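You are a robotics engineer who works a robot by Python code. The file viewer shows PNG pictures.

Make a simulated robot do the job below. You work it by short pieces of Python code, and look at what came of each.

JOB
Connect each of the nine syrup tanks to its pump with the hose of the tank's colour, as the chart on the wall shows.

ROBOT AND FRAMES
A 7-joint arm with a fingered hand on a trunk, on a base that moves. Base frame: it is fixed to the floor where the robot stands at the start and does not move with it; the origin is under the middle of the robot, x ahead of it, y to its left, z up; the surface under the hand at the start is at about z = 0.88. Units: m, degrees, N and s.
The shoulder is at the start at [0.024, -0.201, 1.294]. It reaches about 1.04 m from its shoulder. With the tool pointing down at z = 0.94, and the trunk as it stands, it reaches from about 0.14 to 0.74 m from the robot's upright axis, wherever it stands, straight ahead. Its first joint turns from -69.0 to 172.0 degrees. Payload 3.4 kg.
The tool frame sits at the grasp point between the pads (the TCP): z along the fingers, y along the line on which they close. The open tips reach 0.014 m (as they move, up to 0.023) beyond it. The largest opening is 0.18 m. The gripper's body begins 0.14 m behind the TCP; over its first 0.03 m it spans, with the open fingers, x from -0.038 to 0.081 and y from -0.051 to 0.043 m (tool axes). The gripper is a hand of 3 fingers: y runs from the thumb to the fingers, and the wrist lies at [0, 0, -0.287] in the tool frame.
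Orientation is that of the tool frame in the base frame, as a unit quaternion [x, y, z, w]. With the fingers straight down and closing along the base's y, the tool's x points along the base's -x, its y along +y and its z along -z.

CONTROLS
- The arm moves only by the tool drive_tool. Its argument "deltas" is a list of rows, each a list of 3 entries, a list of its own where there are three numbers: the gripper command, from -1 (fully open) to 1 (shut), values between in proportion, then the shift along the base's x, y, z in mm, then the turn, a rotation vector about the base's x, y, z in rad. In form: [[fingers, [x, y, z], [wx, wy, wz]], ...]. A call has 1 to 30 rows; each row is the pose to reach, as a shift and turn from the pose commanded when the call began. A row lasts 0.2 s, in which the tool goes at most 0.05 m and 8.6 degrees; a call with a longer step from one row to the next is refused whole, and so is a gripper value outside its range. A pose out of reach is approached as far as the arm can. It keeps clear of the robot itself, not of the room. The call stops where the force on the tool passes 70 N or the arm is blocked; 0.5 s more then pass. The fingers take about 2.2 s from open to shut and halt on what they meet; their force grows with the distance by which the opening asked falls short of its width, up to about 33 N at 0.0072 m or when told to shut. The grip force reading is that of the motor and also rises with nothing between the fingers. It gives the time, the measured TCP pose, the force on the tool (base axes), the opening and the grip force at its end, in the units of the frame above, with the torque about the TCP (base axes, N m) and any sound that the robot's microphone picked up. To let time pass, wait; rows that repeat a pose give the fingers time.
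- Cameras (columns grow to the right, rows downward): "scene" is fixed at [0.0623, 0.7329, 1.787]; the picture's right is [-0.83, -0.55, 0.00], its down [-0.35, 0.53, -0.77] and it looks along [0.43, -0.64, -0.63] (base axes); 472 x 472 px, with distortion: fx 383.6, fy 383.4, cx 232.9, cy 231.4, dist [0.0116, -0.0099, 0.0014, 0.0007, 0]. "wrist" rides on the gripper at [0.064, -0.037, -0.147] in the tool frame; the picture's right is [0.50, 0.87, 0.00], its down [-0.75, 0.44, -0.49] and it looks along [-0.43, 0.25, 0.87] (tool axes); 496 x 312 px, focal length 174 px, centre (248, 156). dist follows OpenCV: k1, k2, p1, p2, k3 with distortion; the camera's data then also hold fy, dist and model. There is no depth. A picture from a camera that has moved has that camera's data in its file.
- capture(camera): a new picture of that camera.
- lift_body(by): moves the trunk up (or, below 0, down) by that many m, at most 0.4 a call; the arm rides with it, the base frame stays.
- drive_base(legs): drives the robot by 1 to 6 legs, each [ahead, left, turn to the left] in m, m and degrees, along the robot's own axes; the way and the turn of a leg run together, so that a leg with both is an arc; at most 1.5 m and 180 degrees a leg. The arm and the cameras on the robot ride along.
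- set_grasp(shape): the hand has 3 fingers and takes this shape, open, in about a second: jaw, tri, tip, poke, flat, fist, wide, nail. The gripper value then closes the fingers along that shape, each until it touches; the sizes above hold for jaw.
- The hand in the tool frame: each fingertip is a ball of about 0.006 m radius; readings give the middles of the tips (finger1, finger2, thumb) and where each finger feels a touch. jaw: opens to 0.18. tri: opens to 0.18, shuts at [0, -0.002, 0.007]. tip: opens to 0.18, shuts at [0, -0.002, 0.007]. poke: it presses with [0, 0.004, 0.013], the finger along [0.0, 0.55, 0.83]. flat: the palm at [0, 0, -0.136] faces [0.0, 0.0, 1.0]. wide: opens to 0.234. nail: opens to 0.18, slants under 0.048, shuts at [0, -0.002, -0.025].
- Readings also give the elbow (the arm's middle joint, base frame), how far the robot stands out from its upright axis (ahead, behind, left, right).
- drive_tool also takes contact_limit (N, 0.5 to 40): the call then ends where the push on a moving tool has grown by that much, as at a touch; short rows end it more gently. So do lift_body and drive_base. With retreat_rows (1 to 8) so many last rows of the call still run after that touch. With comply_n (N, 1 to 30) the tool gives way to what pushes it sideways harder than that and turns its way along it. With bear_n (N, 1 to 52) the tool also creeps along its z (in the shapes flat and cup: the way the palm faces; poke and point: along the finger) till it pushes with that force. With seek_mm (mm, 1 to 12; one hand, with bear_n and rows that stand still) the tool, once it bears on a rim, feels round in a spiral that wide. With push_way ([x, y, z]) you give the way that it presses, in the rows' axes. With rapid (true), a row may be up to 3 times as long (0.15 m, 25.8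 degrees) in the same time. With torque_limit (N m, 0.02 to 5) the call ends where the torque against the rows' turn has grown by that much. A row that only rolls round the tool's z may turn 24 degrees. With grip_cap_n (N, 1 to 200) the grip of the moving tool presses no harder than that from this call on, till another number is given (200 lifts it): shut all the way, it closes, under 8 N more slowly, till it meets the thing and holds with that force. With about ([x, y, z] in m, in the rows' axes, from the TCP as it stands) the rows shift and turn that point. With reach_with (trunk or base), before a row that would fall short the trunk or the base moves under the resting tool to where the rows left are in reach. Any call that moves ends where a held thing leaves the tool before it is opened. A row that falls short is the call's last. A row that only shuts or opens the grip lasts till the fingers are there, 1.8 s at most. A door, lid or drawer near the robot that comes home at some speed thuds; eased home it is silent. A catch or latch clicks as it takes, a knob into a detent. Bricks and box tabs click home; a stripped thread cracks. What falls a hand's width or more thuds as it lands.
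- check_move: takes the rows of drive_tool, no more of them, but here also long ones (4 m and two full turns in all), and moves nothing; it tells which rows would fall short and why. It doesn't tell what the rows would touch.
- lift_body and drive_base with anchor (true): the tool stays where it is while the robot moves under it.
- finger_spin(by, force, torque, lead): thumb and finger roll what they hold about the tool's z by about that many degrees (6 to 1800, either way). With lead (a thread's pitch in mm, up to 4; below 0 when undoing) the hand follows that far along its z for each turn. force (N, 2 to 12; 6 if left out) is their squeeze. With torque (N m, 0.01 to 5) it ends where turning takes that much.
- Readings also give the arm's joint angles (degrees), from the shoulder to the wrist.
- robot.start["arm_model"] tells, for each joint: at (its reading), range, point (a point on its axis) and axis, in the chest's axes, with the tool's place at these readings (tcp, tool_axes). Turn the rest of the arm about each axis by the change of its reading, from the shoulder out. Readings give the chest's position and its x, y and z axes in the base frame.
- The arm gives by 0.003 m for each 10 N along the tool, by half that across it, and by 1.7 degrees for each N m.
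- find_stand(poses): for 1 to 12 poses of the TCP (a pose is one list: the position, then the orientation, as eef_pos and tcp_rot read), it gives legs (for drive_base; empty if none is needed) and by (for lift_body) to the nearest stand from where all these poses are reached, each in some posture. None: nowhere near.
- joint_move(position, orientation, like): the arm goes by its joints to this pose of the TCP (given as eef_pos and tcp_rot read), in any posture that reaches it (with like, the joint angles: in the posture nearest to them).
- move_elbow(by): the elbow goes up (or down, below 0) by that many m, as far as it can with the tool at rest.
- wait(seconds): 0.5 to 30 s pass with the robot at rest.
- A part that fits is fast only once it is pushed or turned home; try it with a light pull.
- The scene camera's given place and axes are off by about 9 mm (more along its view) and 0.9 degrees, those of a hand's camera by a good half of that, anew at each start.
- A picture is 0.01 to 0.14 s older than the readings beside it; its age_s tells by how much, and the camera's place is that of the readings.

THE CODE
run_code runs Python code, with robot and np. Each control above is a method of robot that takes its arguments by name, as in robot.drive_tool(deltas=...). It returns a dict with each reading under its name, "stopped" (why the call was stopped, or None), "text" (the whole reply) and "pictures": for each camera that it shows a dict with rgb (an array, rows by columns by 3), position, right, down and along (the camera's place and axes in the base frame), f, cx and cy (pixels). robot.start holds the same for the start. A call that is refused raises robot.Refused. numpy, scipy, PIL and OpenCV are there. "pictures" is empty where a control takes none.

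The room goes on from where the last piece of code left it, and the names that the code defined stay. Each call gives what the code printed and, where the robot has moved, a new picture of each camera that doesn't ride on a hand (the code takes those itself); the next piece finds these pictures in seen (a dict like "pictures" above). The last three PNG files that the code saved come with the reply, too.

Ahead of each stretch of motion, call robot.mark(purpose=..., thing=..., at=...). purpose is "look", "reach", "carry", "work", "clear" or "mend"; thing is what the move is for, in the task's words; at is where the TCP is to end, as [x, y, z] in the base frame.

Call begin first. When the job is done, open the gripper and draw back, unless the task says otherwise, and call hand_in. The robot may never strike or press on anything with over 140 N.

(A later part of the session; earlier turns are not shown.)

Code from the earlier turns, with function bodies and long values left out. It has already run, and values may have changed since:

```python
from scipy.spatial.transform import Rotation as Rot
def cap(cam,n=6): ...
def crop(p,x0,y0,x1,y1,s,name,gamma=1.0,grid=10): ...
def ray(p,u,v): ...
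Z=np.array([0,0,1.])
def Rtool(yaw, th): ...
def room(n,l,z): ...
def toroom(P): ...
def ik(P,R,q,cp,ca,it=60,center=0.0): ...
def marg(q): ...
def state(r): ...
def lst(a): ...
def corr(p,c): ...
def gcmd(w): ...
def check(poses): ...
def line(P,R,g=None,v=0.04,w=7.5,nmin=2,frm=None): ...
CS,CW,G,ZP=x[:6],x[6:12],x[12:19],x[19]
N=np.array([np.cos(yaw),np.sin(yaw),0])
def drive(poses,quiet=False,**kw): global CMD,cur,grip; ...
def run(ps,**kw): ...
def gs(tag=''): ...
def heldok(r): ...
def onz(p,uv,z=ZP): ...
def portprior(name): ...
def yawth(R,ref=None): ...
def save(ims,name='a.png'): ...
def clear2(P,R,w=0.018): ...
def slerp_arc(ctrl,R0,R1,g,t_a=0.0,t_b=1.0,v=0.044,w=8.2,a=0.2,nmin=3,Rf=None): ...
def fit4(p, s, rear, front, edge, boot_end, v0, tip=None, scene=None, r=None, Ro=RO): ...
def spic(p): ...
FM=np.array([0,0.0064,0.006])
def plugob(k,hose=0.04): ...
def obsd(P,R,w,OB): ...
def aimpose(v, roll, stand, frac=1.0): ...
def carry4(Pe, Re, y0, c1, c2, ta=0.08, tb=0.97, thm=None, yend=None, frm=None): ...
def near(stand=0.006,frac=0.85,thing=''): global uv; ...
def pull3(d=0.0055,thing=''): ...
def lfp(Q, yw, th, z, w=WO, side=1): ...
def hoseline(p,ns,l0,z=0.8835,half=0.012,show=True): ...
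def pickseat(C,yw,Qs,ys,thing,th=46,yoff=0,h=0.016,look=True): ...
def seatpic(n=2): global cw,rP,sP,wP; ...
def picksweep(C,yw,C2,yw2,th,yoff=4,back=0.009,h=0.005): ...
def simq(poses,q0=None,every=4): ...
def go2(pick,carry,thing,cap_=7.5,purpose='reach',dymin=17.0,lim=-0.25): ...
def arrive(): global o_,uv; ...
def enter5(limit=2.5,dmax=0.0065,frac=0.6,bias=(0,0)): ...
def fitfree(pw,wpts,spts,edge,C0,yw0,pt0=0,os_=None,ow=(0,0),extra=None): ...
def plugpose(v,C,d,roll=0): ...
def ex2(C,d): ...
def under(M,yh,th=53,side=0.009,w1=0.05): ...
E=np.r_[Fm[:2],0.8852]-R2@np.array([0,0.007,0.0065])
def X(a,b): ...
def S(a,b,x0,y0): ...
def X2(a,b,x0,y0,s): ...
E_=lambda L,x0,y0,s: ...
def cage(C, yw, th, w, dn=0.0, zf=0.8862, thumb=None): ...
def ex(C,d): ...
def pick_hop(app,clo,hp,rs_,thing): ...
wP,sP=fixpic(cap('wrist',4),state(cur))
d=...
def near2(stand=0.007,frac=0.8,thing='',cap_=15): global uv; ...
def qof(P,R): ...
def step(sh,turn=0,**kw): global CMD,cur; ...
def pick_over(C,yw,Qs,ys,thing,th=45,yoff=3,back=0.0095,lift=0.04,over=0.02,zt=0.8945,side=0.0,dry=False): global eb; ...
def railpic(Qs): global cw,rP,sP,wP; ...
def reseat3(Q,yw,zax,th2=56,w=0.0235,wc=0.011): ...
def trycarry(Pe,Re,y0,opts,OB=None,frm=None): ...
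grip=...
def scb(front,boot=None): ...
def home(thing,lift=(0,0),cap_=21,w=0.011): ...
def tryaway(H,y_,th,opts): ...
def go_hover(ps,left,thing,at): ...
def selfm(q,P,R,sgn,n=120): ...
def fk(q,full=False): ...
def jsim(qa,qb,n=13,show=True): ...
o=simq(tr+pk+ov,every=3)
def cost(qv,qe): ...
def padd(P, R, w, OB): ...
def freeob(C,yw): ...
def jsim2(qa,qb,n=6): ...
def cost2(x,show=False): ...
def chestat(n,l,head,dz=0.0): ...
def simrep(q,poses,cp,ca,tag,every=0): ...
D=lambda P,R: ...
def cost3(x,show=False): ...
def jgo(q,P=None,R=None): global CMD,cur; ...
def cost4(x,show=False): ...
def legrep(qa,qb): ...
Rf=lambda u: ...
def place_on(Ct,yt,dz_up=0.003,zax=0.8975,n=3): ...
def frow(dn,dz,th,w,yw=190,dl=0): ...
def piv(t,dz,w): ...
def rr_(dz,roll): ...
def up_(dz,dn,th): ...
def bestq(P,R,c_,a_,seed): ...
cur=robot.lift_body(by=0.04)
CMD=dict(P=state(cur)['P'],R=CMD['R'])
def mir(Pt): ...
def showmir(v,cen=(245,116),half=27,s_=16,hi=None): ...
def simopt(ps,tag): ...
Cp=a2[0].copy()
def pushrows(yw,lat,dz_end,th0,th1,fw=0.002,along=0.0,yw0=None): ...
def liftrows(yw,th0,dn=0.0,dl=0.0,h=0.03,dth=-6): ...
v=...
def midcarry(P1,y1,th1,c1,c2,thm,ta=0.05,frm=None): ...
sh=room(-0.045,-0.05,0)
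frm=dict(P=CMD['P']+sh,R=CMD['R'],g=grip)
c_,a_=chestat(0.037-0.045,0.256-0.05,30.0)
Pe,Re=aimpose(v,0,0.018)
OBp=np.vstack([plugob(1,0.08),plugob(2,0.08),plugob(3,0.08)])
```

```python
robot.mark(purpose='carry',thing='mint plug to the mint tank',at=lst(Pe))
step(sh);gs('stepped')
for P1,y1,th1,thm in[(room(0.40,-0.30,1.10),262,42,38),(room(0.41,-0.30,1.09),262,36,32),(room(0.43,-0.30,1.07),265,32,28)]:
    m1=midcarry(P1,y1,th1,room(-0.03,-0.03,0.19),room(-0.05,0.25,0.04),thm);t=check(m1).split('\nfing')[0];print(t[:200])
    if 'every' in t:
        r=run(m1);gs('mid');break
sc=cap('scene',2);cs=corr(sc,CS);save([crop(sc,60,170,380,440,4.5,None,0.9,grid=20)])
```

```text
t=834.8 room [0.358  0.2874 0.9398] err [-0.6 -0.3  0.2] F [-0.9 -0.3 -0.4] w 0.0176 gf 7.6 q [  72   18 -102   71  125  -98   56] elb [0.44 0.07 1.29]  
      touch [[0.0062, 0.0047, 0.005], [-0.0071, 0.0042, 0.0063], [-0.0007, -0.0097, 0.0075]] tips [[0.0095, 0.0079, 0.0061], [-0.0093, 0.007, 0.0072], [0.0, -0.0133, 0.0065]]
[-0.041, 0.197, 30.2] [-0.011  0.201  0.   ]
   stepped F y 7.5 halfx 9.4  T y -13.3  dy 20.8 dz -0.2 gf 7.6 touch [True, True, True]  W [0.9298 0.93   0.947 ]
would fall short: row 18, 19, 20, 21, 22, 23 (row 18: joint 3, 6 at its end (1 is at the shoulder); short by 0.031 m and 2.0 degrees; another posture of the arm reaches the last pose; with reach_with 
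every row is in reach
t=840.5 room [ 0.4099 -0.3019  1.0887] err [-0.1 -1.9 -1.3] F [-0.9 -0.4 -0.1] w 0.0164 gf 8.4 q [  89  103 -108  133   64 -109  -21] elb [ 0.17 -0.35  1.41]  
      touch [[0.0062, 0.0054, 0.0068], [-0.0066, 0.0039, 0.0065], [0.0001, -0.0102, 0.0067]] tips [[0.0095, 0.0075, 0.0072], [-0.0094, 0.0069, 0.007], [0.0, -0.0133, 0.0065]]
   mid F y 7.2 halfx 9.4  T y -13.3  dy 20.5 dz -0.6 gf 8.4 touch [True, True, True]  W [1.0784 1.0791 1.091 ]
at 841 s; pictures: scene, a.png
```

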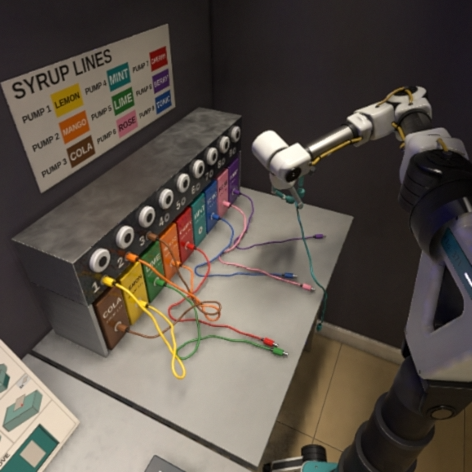

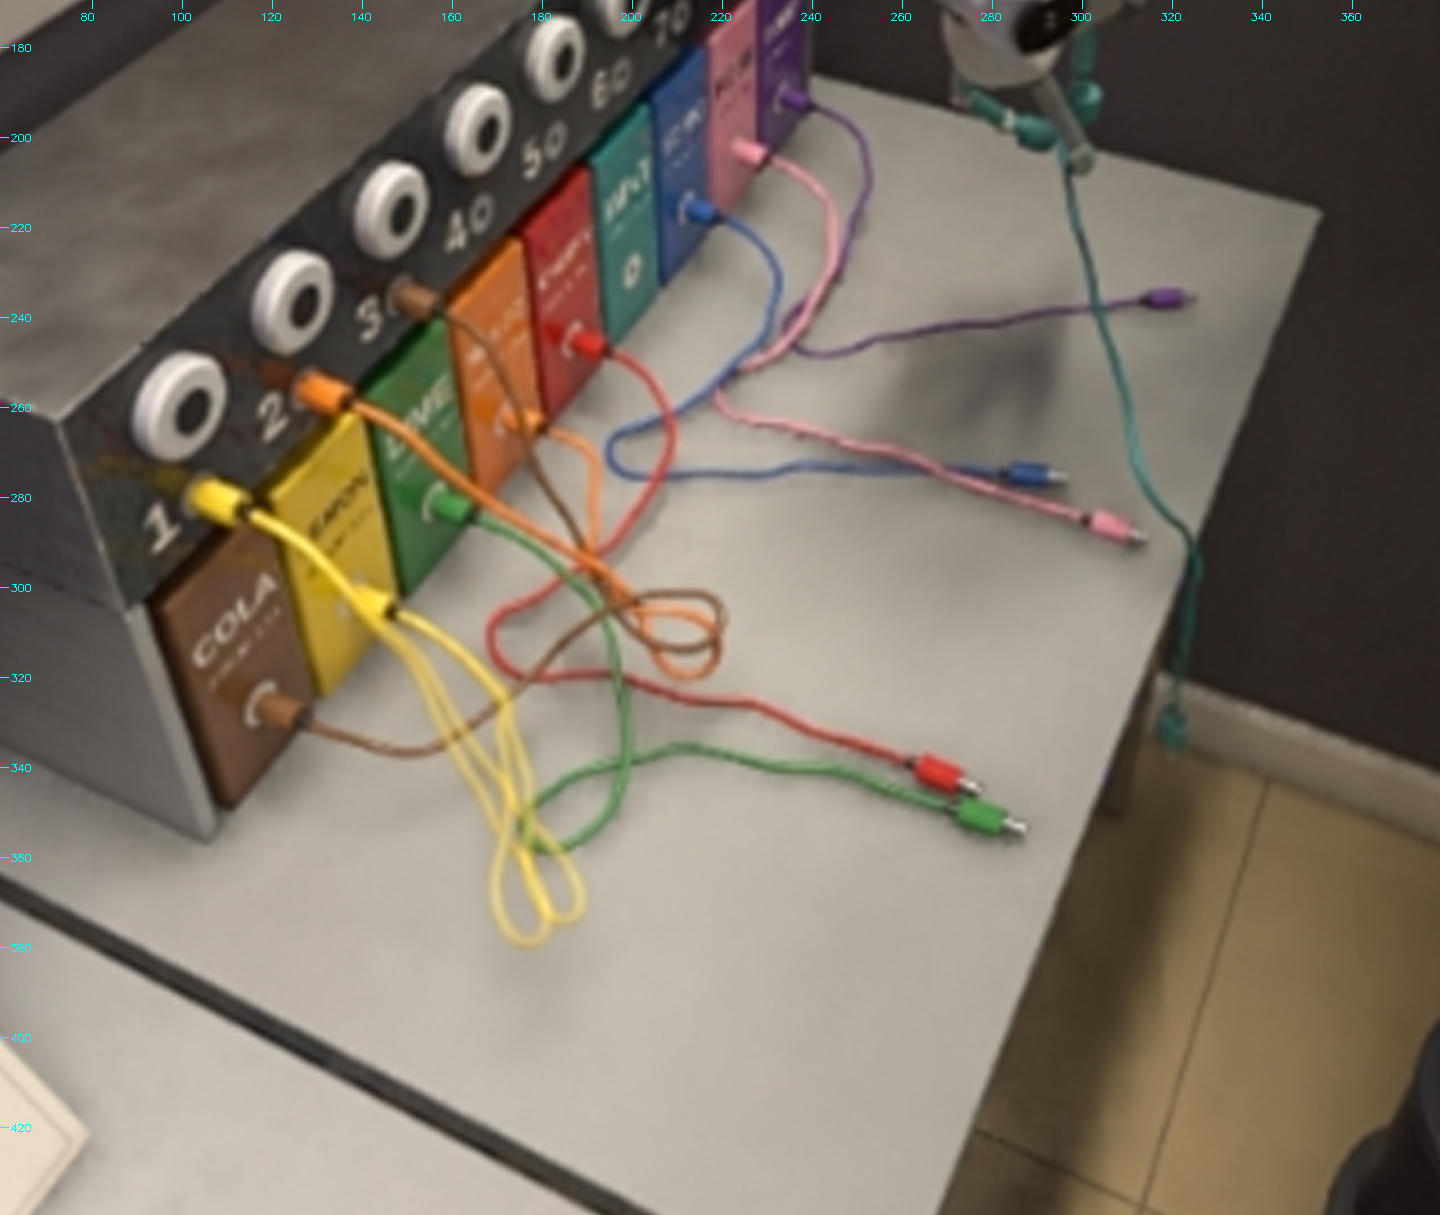

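```python
sc=cap('scene',2);cs=corr(sc,CS);wH=cap('wrist',1)
E=onz(cs,324,290,0.883) if True else None
print('edge point',toroom(E).round(3))
o,d=ray(cs,320.3,330.5)
for n_ in(0.24,0.22,0.20): P=o+d*((n_-o@N)/(d@N));print(n_,toroom(P).round(3))
save([crop(sc,270,180,360,350,6,None,0.7,grid=10),crop(wH,0,0,496,312,2.6,None,0.8,grid=0)])
```

```text
Traceback (most recent call last):
  File "code472", line 2, in <module>
    E=onz(cs,324,290,0.883) if True else None
      ~~~^^^^^^^^^^^^^^^^^^
TypeError: onz() takes from 2 to 3 positional arguments but 4 were given
at 844 s; pictures: none, as the robot has not moved
```

```python
def hit(c,u,w_,z):
    o,d=ray(c,u,w_);return o+d*((z-o[2])/d[2])
print('edge point',toroom(hit(cs,324,290,0.883)).round(3))
o,d=ray(cs,320.3,330.5)
for n_ in(0.24,0.22,0.20): P=o+d*((n_-o@N)/(d@N));print(n_,toroom(P).round(3))
save([crop(sc,270,180,360,350,5,None,0.7,grid=10),crop(wH,0,0,496,312,2.6,None,0.8,grid=0)])
```

```text
edge point [ 0.249 -0.151  0.883]
0.24 [ 0.24  -0.257  0.548]
0.22 [ 0.22  -0.014  0.861]
0.2 [0.2   0.228 1.175]
at 844 s; pictures: a.png
```

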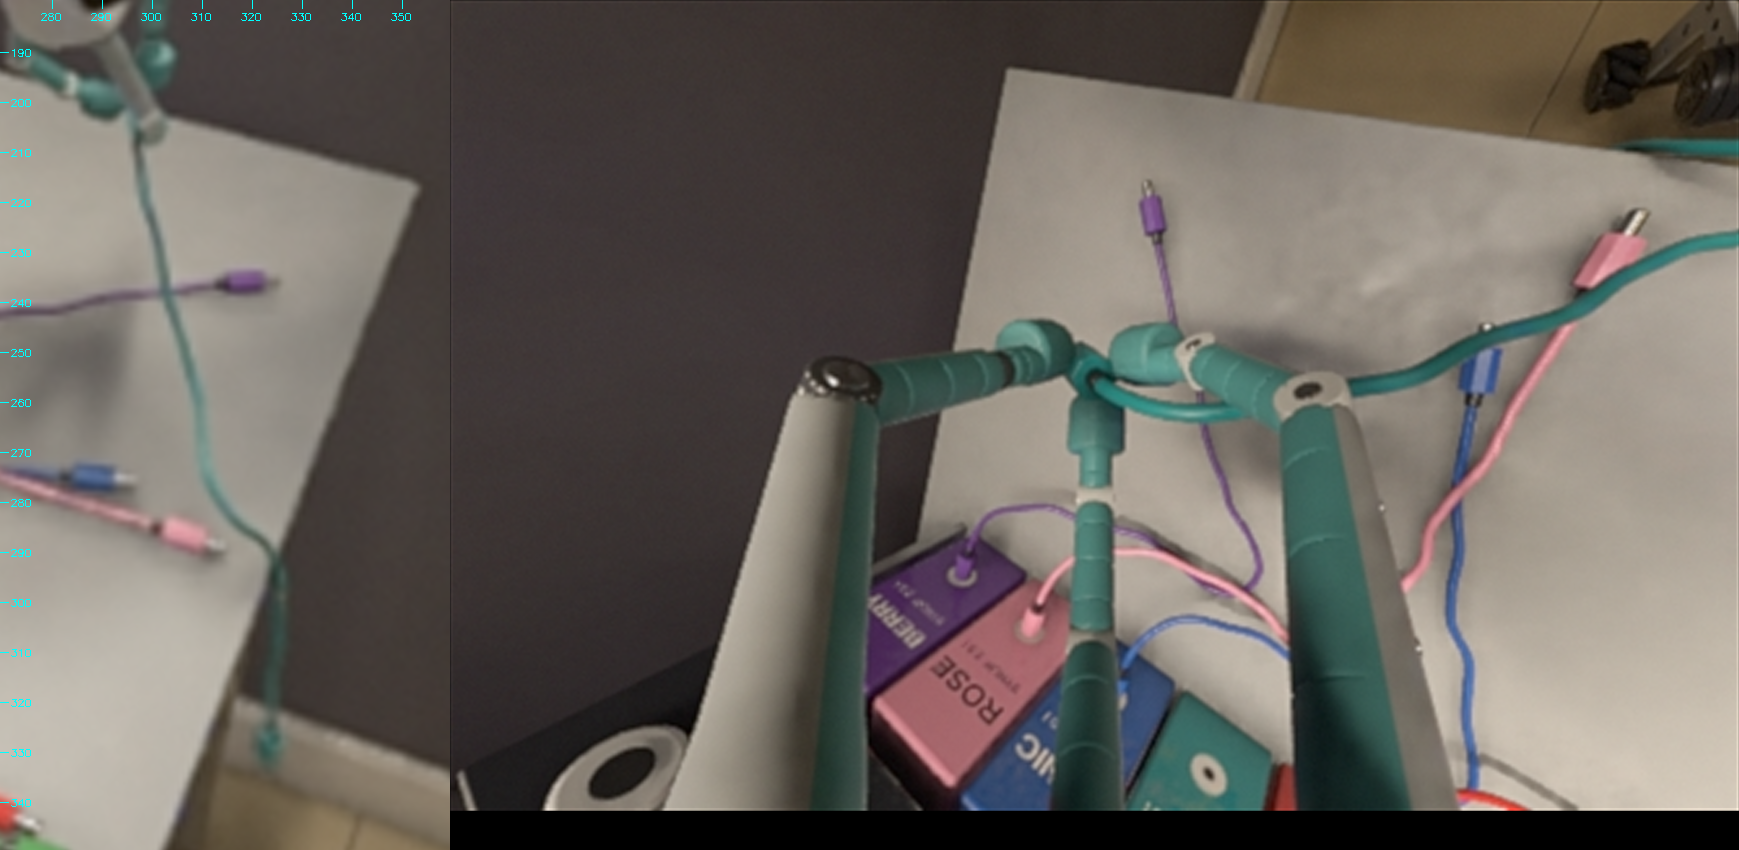

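```python
s=state(cur);c_,a_=s['cp'],s['ca'];q0_=s['q'];best=[]
for Pv in[(0.55,-0.12,1.38),(0.52,-0.25,1.37)]:
  for yw_ in(230,262,300,340,375):
    row=[]
    for th_ in(20,45,70):
        P,R=room(*Pv),Rtool(yw_,th_);q=q0_
        for t in(0.33,0.66,1): q,e=ik(CMD['P']+(P-CMD['P'])*t,Rtool(262+(yw_-262)*t,36+(th_-36)*t),q,c_,a_,22,center=25)
        row.append('%d:%s m%d e%.2f'%(th_,q.round(0).astype(int).tolist(),marg(q),e))
    print(Pv,yw_,' | '.join(row))
```

```text
(0.55, -0.12, 1.38) 230 20:[152, 61, -137, 95, 118, -115, 5] m0 e0.03 | 45:[141, 40, -147, 80, 127, -115, -5] m0 e0.08 | 70:[125, 26, -147, 65, 129, -115, -15] m0 e0.21
(0.55, -0.12, 1.38) 262 20:[154, 65, -134, 106, 110, -115, -21] m0 e0.03 | 45:[150, 45, -147, 105, 111, -115, -20] m0 e0.03 | 70:[139, 32, -147, 103, 110, -115, -17] m0 e0.11
(0.55, -0.12, 1.38) 300 20:[145, 75, -115, 118, 99, -115, -53] m0 e0.05 | 45:[157, 62, -143, 131, 88, -115, -42] m0 e0.02 | 70:[151, 48, -147, 138, 79, -115, -27] m0 e0.09
(0.55, -0.12, 1.38) 340 20:[18, 122, 1, 125, 107, -85, -99] m18 e0.00 | 45:[28, 122, -13, 144, 75, -82, -79] m0 e0.03 | 70:[49, 104, -52, 144, 25, -106, -74] m0 e0.15
(0.55, -0.12, 1.38) 375 20:[36, 111, -9, 124, 107, -88, -137] m19 e0.00 | 45:[70, 121, -47, 144, 84, -65, -130] m0 e0.00 | 70:[55, 141, -76, 144, -7, -23, -67] m0 e0.05
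(0.52, -0.25, 1.37) 230 20:[139, 78, -108, 93, 100, -115, -5] m0 e0.17 | 45:[151, 56, -147, 86, 112, -115, -12] m0 e0.15 | 70:[134, 43, -147, 77, 114, -115, -17] m0 e0.23
(0.52, -0.25, 1.37) 262 20:[7, 130, -7, 106, 115, -95, -43] m16 e0.00 | 45:[162, 66, -147, 111, 94, -115, -28] m0 e0.14 | 70:[149, 52, -147, 114, 93, -115, -22] m0 e0.20
(0.52, -0.25, 1.37) 300 20:[23, 127, -15, 118, 106, -89, -75] m19 e0.00 | 45:[17, 130, -15, 135, 83, -92, -55] m8 e0.00 | 70:[83, 86, -79, 144, 35, -115, -63] m0 e0.22
(0.52, -0.25, 1.37) 340 20:[44, 123, -28, 122, 103, -86, -116] m21 e0.00 | 45:[65, 126, -50, 144, 70, -78, -101] m0 e0.00 | 70:[61, 136, -78, 144, 14, -66, -74] m0 e0.13
(0.52, -0.25, 1.37) 375 20:[65, 116, -39, 118, 105, -91, -156] m16 e0.00 | 45:[92, 129, -64, 135, 92, -69, -156] m9 e0.00 | 70:[69, 147, -89, 132, -14, 2, -71] m0 e0.01
at 844 s; pictures: none, as the robot has not moved
```

```python
g12=grip
def mk(Pa,ya,ta_,Pb,yb,tb_,Pc,yc,tc_):
    A=midcarry(room(*Pa),ya,ta_,room(0.03,0.05,0.07),room(-0.02,-0.07,-0.06),(36+ta_)/2,ta=0.0)
    B=line(room(*Pb),Rtool(yb,tb_),grip,v=0.02,frm=dict(P=A[-1][0],R=A[-1][1]));C=line(room(*Pc),Rtool(yc,tc_),grip,v=0.03,frm=dict(P=B[-1][0],R=B[-1][1]));return A,B,C
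for args in[((0.49,-0.06,1.26),335,24,(0.555,-0.01,1.35),345,26,(0.66,0.01,1.36),350,34),((0.50,-0.08,1.25),345,22,(0.57,-0.03,1.34),350,26,(0.67,-0.01,1.35),355,36)]:
    A,B,C=mk(*args);q=simrep(q0_,A,c_,a_,'A%d'%len(A));q=simrep(q,B,c_,a_,'B');q=simrep(q,C,c_,a_,'C');al=A+B+C
    print(np.array([clear2(P,R) for P,R,g in al]).min(0).round(3),check(al[::-1][::2][::-1]).split('\nfing')[0][:220])
```

```text
A12 end [  64.   89.  -44.  144.   84. -110.  -70.] elb [ 0.26 -0.32  1.42] minmarg 0 maxerr 0.049 minelbz 1.42 maxstep 7
B end [ 116.   76.  -86.  135.   89. -112.  -81.] elb [ 0.32 -0.28  1.47] minmarg 0 maxerr 0.032 minelbz 1.42 maxstep 8
C end [ 122.   69. -102.  124.   75. -100.  -91.] elb [ 0.34 -0.25  1.5 ] minmarg 5 maxerr 0.000 minelbz 1.48 maxstep 5
[0.121 0.132 0.197 0.331] would fall short: row 3, 4, 5, 6, 7, 8, 9 (row 3: joint 4, 6 at its end (1 is at the shoulder); short by 0.044 m and 11.0 degrees; another posture of the arm reaches the last pose; with reach_with the robot looks for a p
A13 end [ 55.  99. -40. 144.  84. -96. -86.] elb [ 0.2  -0.34  1.46] minmarg 0 maxerr 0.045 minelbz 1.42 maxstep 8
B end [  92.   79.  -62.  134.   84. -113.  -91.] elb [ 0.31 -0.29  1.43] minmarg 0 maxerr 0.020 minelbz 1.41 maxstep 9
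C end [ 105.   74.  -84.  125.   68. -100. -100.] elb [ 0.33 -0.27  1.45] minmarg 4 maxerr 0.000 minelbz 1.44 maxstep 6
[0.108 0.119 0.197 0.331] would fall short: row 4, 5, 6, 7, 8, 9, 10 (row 4: joint 4, 6 at its end (1 is at the shoulder); short by 0.056 m and 16.0 degrees; another posture of the arm reaches the last pose; with reach_with the robot looks for a
at 847 s; pictures: scene
```

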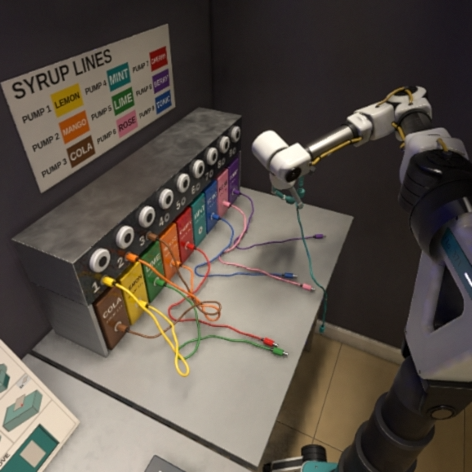

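```python
def mk(Pa,ya,ta_,Pb,yb,tb_,Pc,yc,tc_,thm):
    A=midcarry(room(*Pa),ya,ta_,room(0.08,0.01,0.03),room(0.0,-0.09,-0.07),thm,ta=0.0)
    B=line(room(*Pb),Rtool(yb,tb_),grip,v=0.02,frm=dict(P=A[-1][0],R=A[-1][1]));C=line(room(*Pc),Rtool(yc,tc_),grip,v=0.03,frm=dict(P=B[-1][0],R=B[-1][1]));return A,B,C
PL=[]
for args in[((0.55,-0.08,1.225),350,24,(0.58,-0.02,1.35),355,24,(0.67,0.0,1.35),358,36,24),((0.53,-0.08,1.24),350,15,(0.57,-0.02,1.35),355,20,(0.67,0.0,1.35),358,34,18)]:
    A,B,C=mk(*args);q=simrep(q0_,A,c_,a_,'A%d'%len(A));q=simrep(q,B,c_,a_,'B');q=simrep(q,C,c_,a_,'C');al=A+B+C;PL.append((A,B,C))
    print(np.array([clear2(P,R) for P,R,g in al]).min(0).round(3),check(al[::-1][::2][::-1]).split('\nfing')[0][:220])
```

```text
A15 end [ 64.  95. -56. 141.  74. -92. -94.] elb [ 0.22 -0.34  1.43] minmarg 3 maxerr 0.000 minelbz 1.42 maxstep 7
B end [ 100.   78.  -70.  131.   87. -110.  -97.] elb [ 0.32 -0.28  1.45] minmarg 3 maxerr 0.000 minelbz 1.42 maxstep 7
C end [ 108.   75.  -88.  126.   69.  -97. -101.] elb [ 0.33 -0.27  1.46] minmarg 7 maxerr 0.000 minelbz 1.45 maxstep 5
[0.109 0.108 0.194 0.328] every row is in reach
A15 end [ 66.  93. -50. 137.  88. -98. -98.] elb [ 0.23 -0.33  1.43] minmarg 7 maxerr 0.000 minelbz 1.42 maxstep 8
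B end [ 103.   78.  -71.  129.   92. -111.  -97.] elb [ 0.32 -0.28  1.45] minmarg 2 maxerr 0.000 minelbz 1.42 maxstep 7
C end [ 111.   74.  -90.  124.   72.  -97. -102.] elb [ 0.33 -0.27  1.46] minmarg 6 maxerr 0.000 minelbz 1.45 maxstep 5
[0.109 0.12  0.194 0.328] every row is in reach
at 850 s; pictures: scene
```

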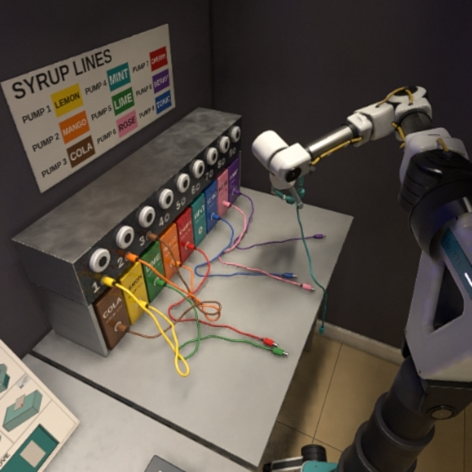

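```python
A,B,C=PL[0]
robot.mark(purpose='mend',thing='free end of the mint hose, drawn back onto the table',at=lst(C[-1][0]))
r=run(A,grip_cap_n=11);gs('A');s1=cap('scene',1)
if heldok(r) and not r['stopped']:
    r=run(B,contact_limit=3.0);gs('B')
sc=cap('scene',2);cs=corr(sc,CS);save([crop(s1,170,100,360,380,3.6,None,0.8,grid=20),crop(sc,170,100,360,380,3.6,None,0.8,grid=20)])
```

```text
t=853.5 room [ 0.5506 -0.0791  1.2236] err [ 0.6  0.9 -1.4] F [-0.1 -0.3  0.4] w 0.0162 gf 10.4 q [ 99  93 -88 141  75 -96 -94] elb [ 0.23 -0.33  1.42]  
      touch [[0.006, 0.0047, 0.0057], [-0.0049, 0.005, 0.0064], [0.0005, -0.01, 0.0076]] tips [[0.0095, 0.0075, 0.0072], [-0.0078, 0.0071, 0.0061], [-0.0002, -0.0137, 0.0071]]
   A F y 7.3 halfx 8.7  T y -13.7  dy 21.0 dz 0.5 gf 10.4 touch [True, True, True]  W [1.214  1.2153 1.2223]
t=860.1 room [ 0.5798 -0.0211  1.3484] err [-0.2 -1.1 -1.6] F [0.4 0.5 0. ] w 0.0162 gf 10.9 q [ 112   78  -82  130   89 -108  -96] elb [ 0.31 -0.28  1.46]  
      touch [[0.0058, 0.005, 0.0066], [-0.005, 0.0047, 0.005], [0.0006, -0.01, 0.0068]] tips [[0.0083, 0.0082, 0.006], [-0.0074, 0.0068, 0.0057], [-0.0002, -0.0137, 0.0071]]
   B F y 7.5 halfx 7.9  T y -13.7  dy 21.2 dz 1.3 gf 10.9 touch [True, True, True]  W [1.3396 1.3406 1.3472]
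at 860 s; pictures: scene, a.png
```

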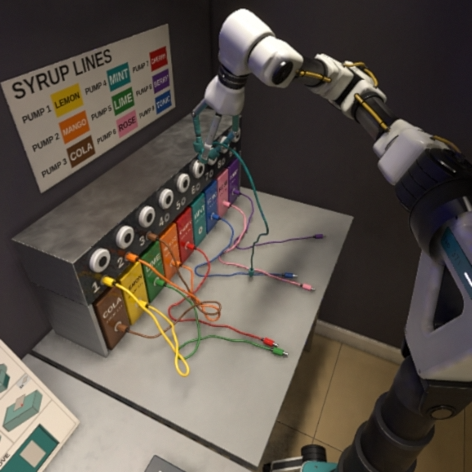

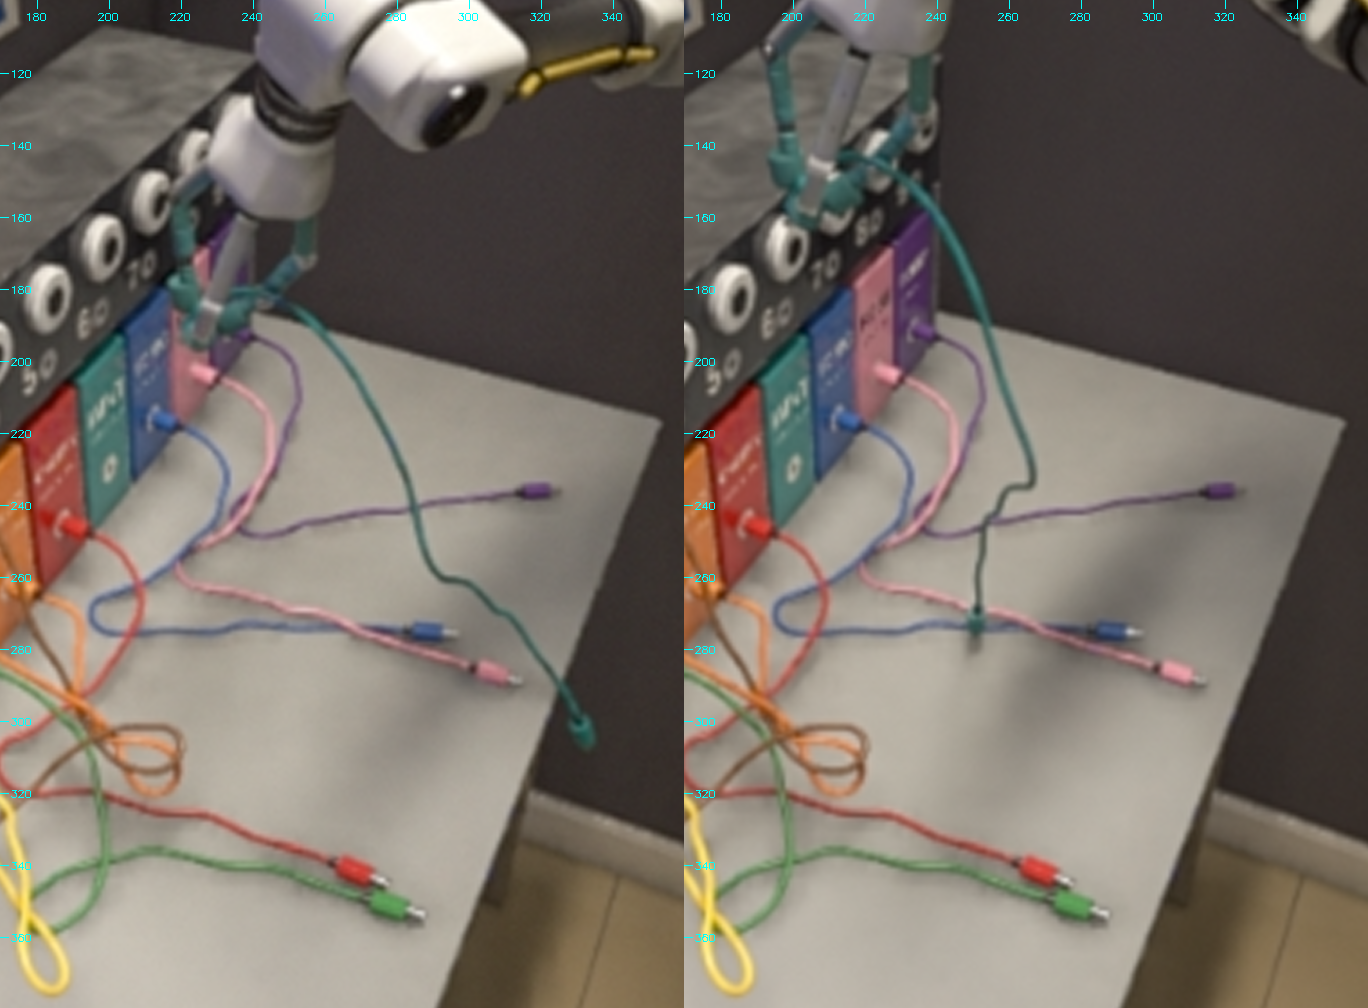

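```python
print(toroom(hit(cs,250.5,277,0.88)).round(3))
s=state(cur)
for Pv,yw_,th_ in[((0.47,0.03,1.375),355,10),((0.48,0.02,1.375),355,16),((0.46,0.03,1.37),350,4)]:
    P0=CMD['P'].copy();P1=room(*Pv);D_=slerp_arc([P0,P0+0.03*Z,P1+0.012*Z+0.2*(P0-P1),P1],CMD['R'],Rtool(yw_,th_),grip,v=0.02,w=4,a=0.35)
    simrep(s['q'],D_,c_,a_,'D%d'%len(D_));print(check(D_).split('\nfing')[0][:200])
```

```text
[ 0.479 -0.105  0.88 ]
D13 end [ 140.   73.  -99.  132.  117. -109.  -84.] elb [ 0.3  -0.28  1.52] minmarg 5 maxerr 0.000 minelbz 1.46 maxstep 4
every row is in reach
D12 end [ 139.   75.  -98.  136.  111. -110.  -84.] elb [ 0.3  -0.28  1.51] minmarg 5 maxerr 0.000 minelbz 1.46 maxstep 3
every row is in reach
D14 end [ 139.   73. -101.  129.  121. -110.  -80.] elb [ 0.3  -0.28  1.52] minmarg 5 maxerr 0.000 minelbz 1.46 maxstep 4
every row is in reach
at 864 s; pictures: scene
```

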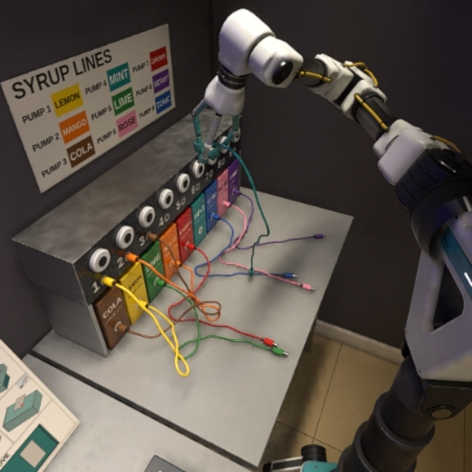

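```python
P0=CMD['P'].copy();P1=room(0.46,0.04,1.37);D_=slerp_arc([P0,P0+0.035*Z,P1+0.015*Z+0.2*(P0-P1),P1],CMD['R'],Rtool(355,9),grip,v=0.02,w=4,a=0.35)
t=check(D_).split('\nfing')[0];print(t)
if 'every' in t:
    robot.mark(purpose='mend',thing='free end of the mint hose, set down at the front of the table',at=lst(P1))
    r=run(D_);gs('D')
s1=cap('scene',1);wH=cap('wrist',1);sc=cap('scene',1);save([crop(s1,170,100,360,380,3.2,None,0.8,grid=20),crop(wH,0,0,496,312,2.6,None,0.8,grid=20)])
```

```text
every row is in reach
t=869.5 room [0.4607 0.0398 1.3705] err [ 0.7 -0.2  0.5] F [-0.5  0.2  0. ] w 0.016 gf 11.3 q [ 120   72  -77  133  118 -114  -78] elb [ 0.33 -0.26  1.5 ]  
      touch [[0.0065, 0.0048, 0.006], [-0.0049, 0.0049, 0.0065], [0.0003, -0.0102, 0.0073]] tips [[0.0089, 0.0072, 0.0066], [-0.0069, 0.0087, 0.0056], [0.0, -0.0139, 0.0056]]
   D F y 7.9 halfx 7.9  T y -13.9  dy 21.8 dz -0.5 gf 11.3 touch [True, True, True]  W [1.3629 1.3637 1.3669]
at 870 s; pictures: scene, a.png
```

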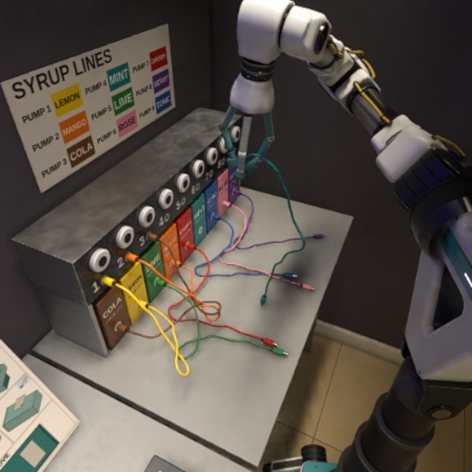

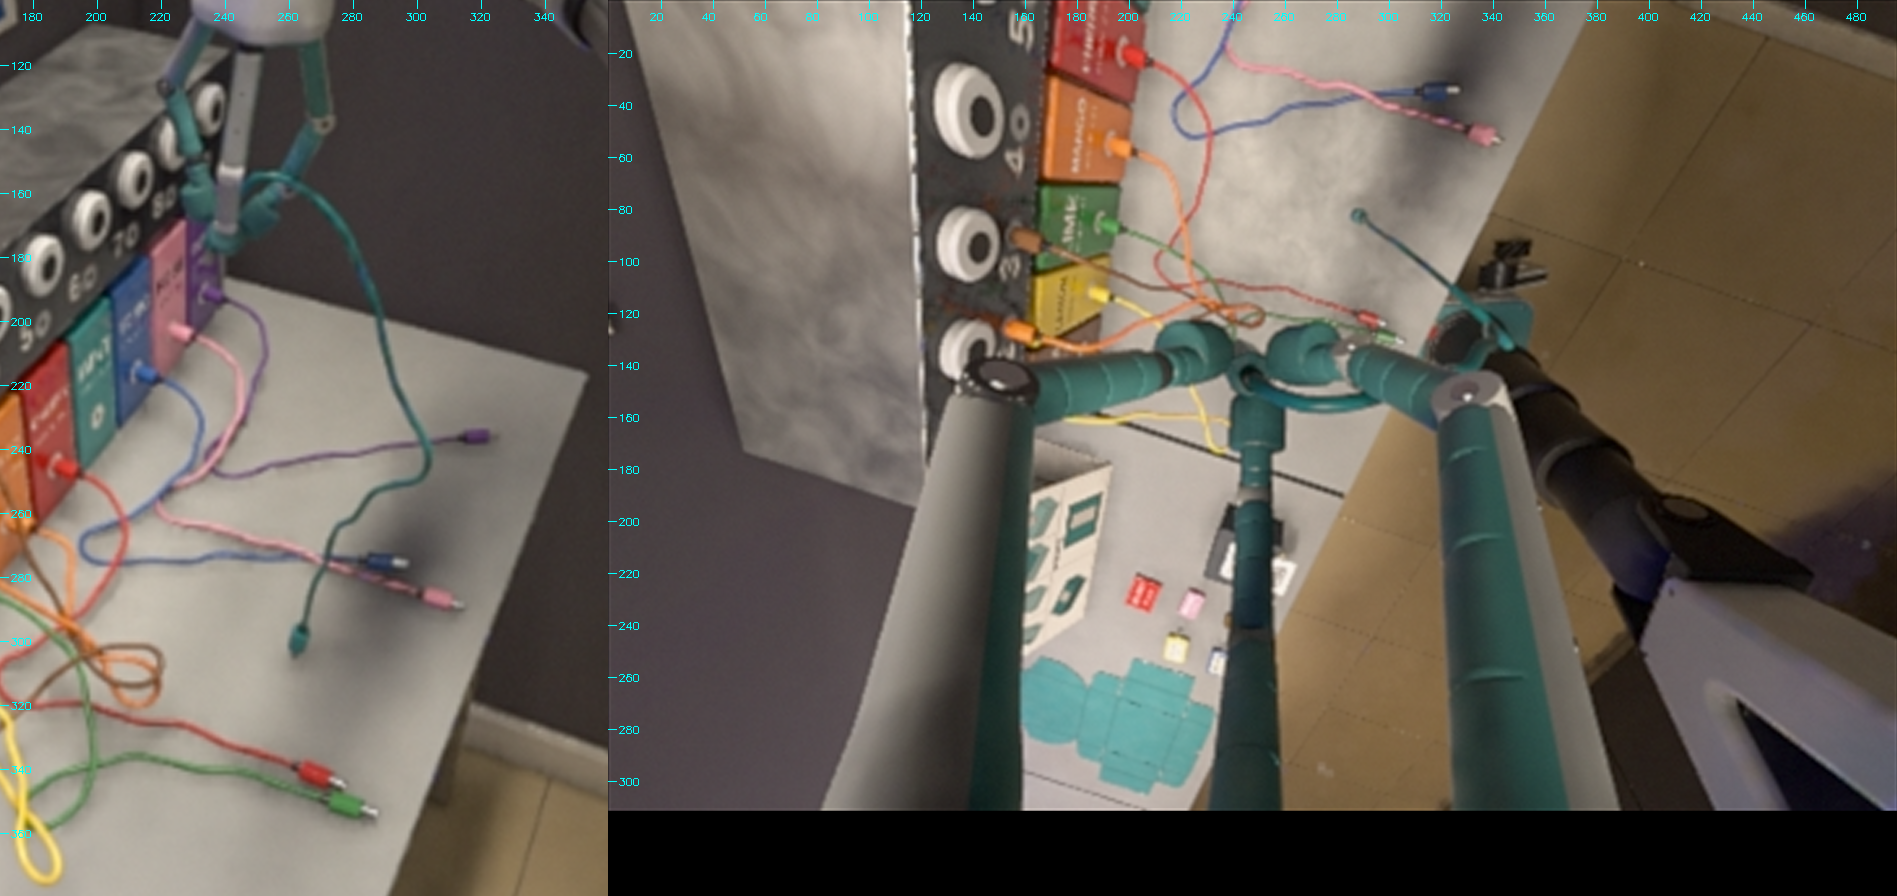

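```python
def tri_(c1,u1,c2,u2):
    o1,d1=ray(c1,*u1);o2,d2=ray(c2,*u2);t=np.linalg.lstsq(np.c_[d1,-d2],o2-o1,rcond=None)[0];A,B=o1+t[0]*d1,o2+t[1]*d2;return (A+B)/2,np.linalg.norm(A-B)
cs=corr(sc,CS);Pf,e=tri_(corr(wH,CW),(288.5,82),cs,(263,299));print(toroom(Pf).round(3),e)
port=portprior('mint');Pe,Re=aimpose(v,0,0.018);s=state(cur);P0=CMD['P'].copy();y0,t0=yawth(CMD['R'],355);y1,t1=yawth(Re,370)
for ctrl in([room(0.52,0.0,1.30),room(0.66,-0.35,1.28),room(0.60,-0.52,0.98),room(0.56,-0.22,0.97)],[room(0.55,-0.02,1.31),room(0.66,-0.40,1.25),room(0.60,-0.44,0.96),room(0.58,-0.21,0.97)]):
    d1=Rot.from_matrix(Rtool(y1,t1).T@Re).as_rotvec()
    Rf=lambda u:Rtool(y0+(y1-y0)*u-40*u*(1-u),t0+(t1-t0)*u)@Rot.from_rotvec(d1*u).as_matrix()
    E_=slerp_arc([P0]+ctrl+[Pe],CMD['R'],Re,grip,0.05,0.9,v=0.04,w=8,a=0.15,Rf=Rf);simrep(s['q'],E_,c_,a_,'E%d'%len(E_))
    tip=np.r_[Pf[:2],0.88];print([(toroom(P).round(2).tolist(),round(float(np.linalg.norm(P-tip)),2)) for P,R,g in E_[::3]]);print(np.array([clear2(P,R) for P,R,g in E_]).min(0).round(3))
```

```text
[ 0.402 -0.017  0.904] 0.0009032832013785802
E32 end [ 32.  85. -98.  94. -55. -51. -22.] elb [ 0.25 -0.32  1.36] minmarg 3 maxerr 0.000 minelbz 1.36 maxstep 16
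[([0.46, 0.04, 1.37], 0.5), ([0.48, 0.02, 1.35], 0.48), ([0.52, -0.06, 1.31], 0.45), ([0.56, -0.16, 1.26], 0.44), ([0.58, -0.25, 1.2], 0.44), ([0.6, -0.31, 1.13], 0.43), ([0.6, -0.33, 1.07], 0.42), ([0.6, -0.31, 1.01], 0.38), ([0.6, -0.26, 0.97], 0.33), ([0.63, -0.2, 0.95], 0.3), ([0.65, -0.19, 0.94], 0.3)]
[0.038 0.063 0.046 0.255]
E32 end [ 30.  85. -96.  94. -55. -51. -22.] elb [ 0.25 -0.32  1.36] minmarg 3 maxerr 0.000 minelbz 1.36 maxstep 15
[([0.46, 0.04, 1.37], 0.5), ([0.49, 0.01, 1.35], 0.48), ([0.53, -0.07, 1.31], 0.45), ([0.57, -0.17, 1.26], 0.44), ([0.59, -0.25, 1.19], 0.43), ([0.6, -0.3, 1.12], 0.42), ([0.61, -0.31, 1.05], 0.4), ([0.61, -0.29, 1.0], 0.36), ([0.61, -0.24, 0.97], 0.32), ([0.63, -0.2, 0.95], 0.3), ([0.65, -0.19, 0.94], 0.3)]
[0.038 0.055 0.046 0.273]
at 870 s; pictures: none, as the robot has not moved
```

```python
ctrl=[room(0.52,0.0,1.30),room(0.66,-0.35,1.28),room(0.60,-0.52,0.98),room(0.56,-0.22,0.97)]
E_r=slerp_arc([P0]+ctrl+[Pe],CMD['R'],Re,grip,0.05,0.9,v=0.046,w=8.3,a=0.15,Rf=Rf);print(len(E_r));t=check(E_r[::-1][::2][::-1]).split('\nfing')[0];print(t)
if 'every' in t:
    robot.mark(purpose='carry',thing='mint plug to the mint tank',at=lst(Pe))
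    r=run(E_r+[E_r[-1]]);gs('carried');arrive()
```

```text
28
every row is in reach
t=877.9 room [ 0.5981 -0.3115  1.0141] err [ -49.2 -125.3   70.4] F [ 0.3  0.8 -0.8] w 0.0163 gf 10.9 q [ 112  124 -146  113   -4  -29  -96] elb [ 0.04 -0.35  1.32]  
      touch [[0.0061, 0.0053, 0.0056], [-0.0031, 0.0055, 0.0067], [0.0, -0.0107, 0.0067]] tips [[0.0089, 0.0072, 0.0066], [-0.0062, 0.0071, 0.0044], [0.0, -0.0139, 0.0056]]
   carried F y 7.2 halfx 7.6  T y -13.9  dy 21.0 dz 0.1 gf 10.9 touch [True, True, True]  W [1.0043 1.0058 1.0219]
wrist x0,y0 222 115 s19 | scene x0,y0 191 218 s36 offset 874
at 878 s; pictures: scene, p.png, a.png, b.png
```

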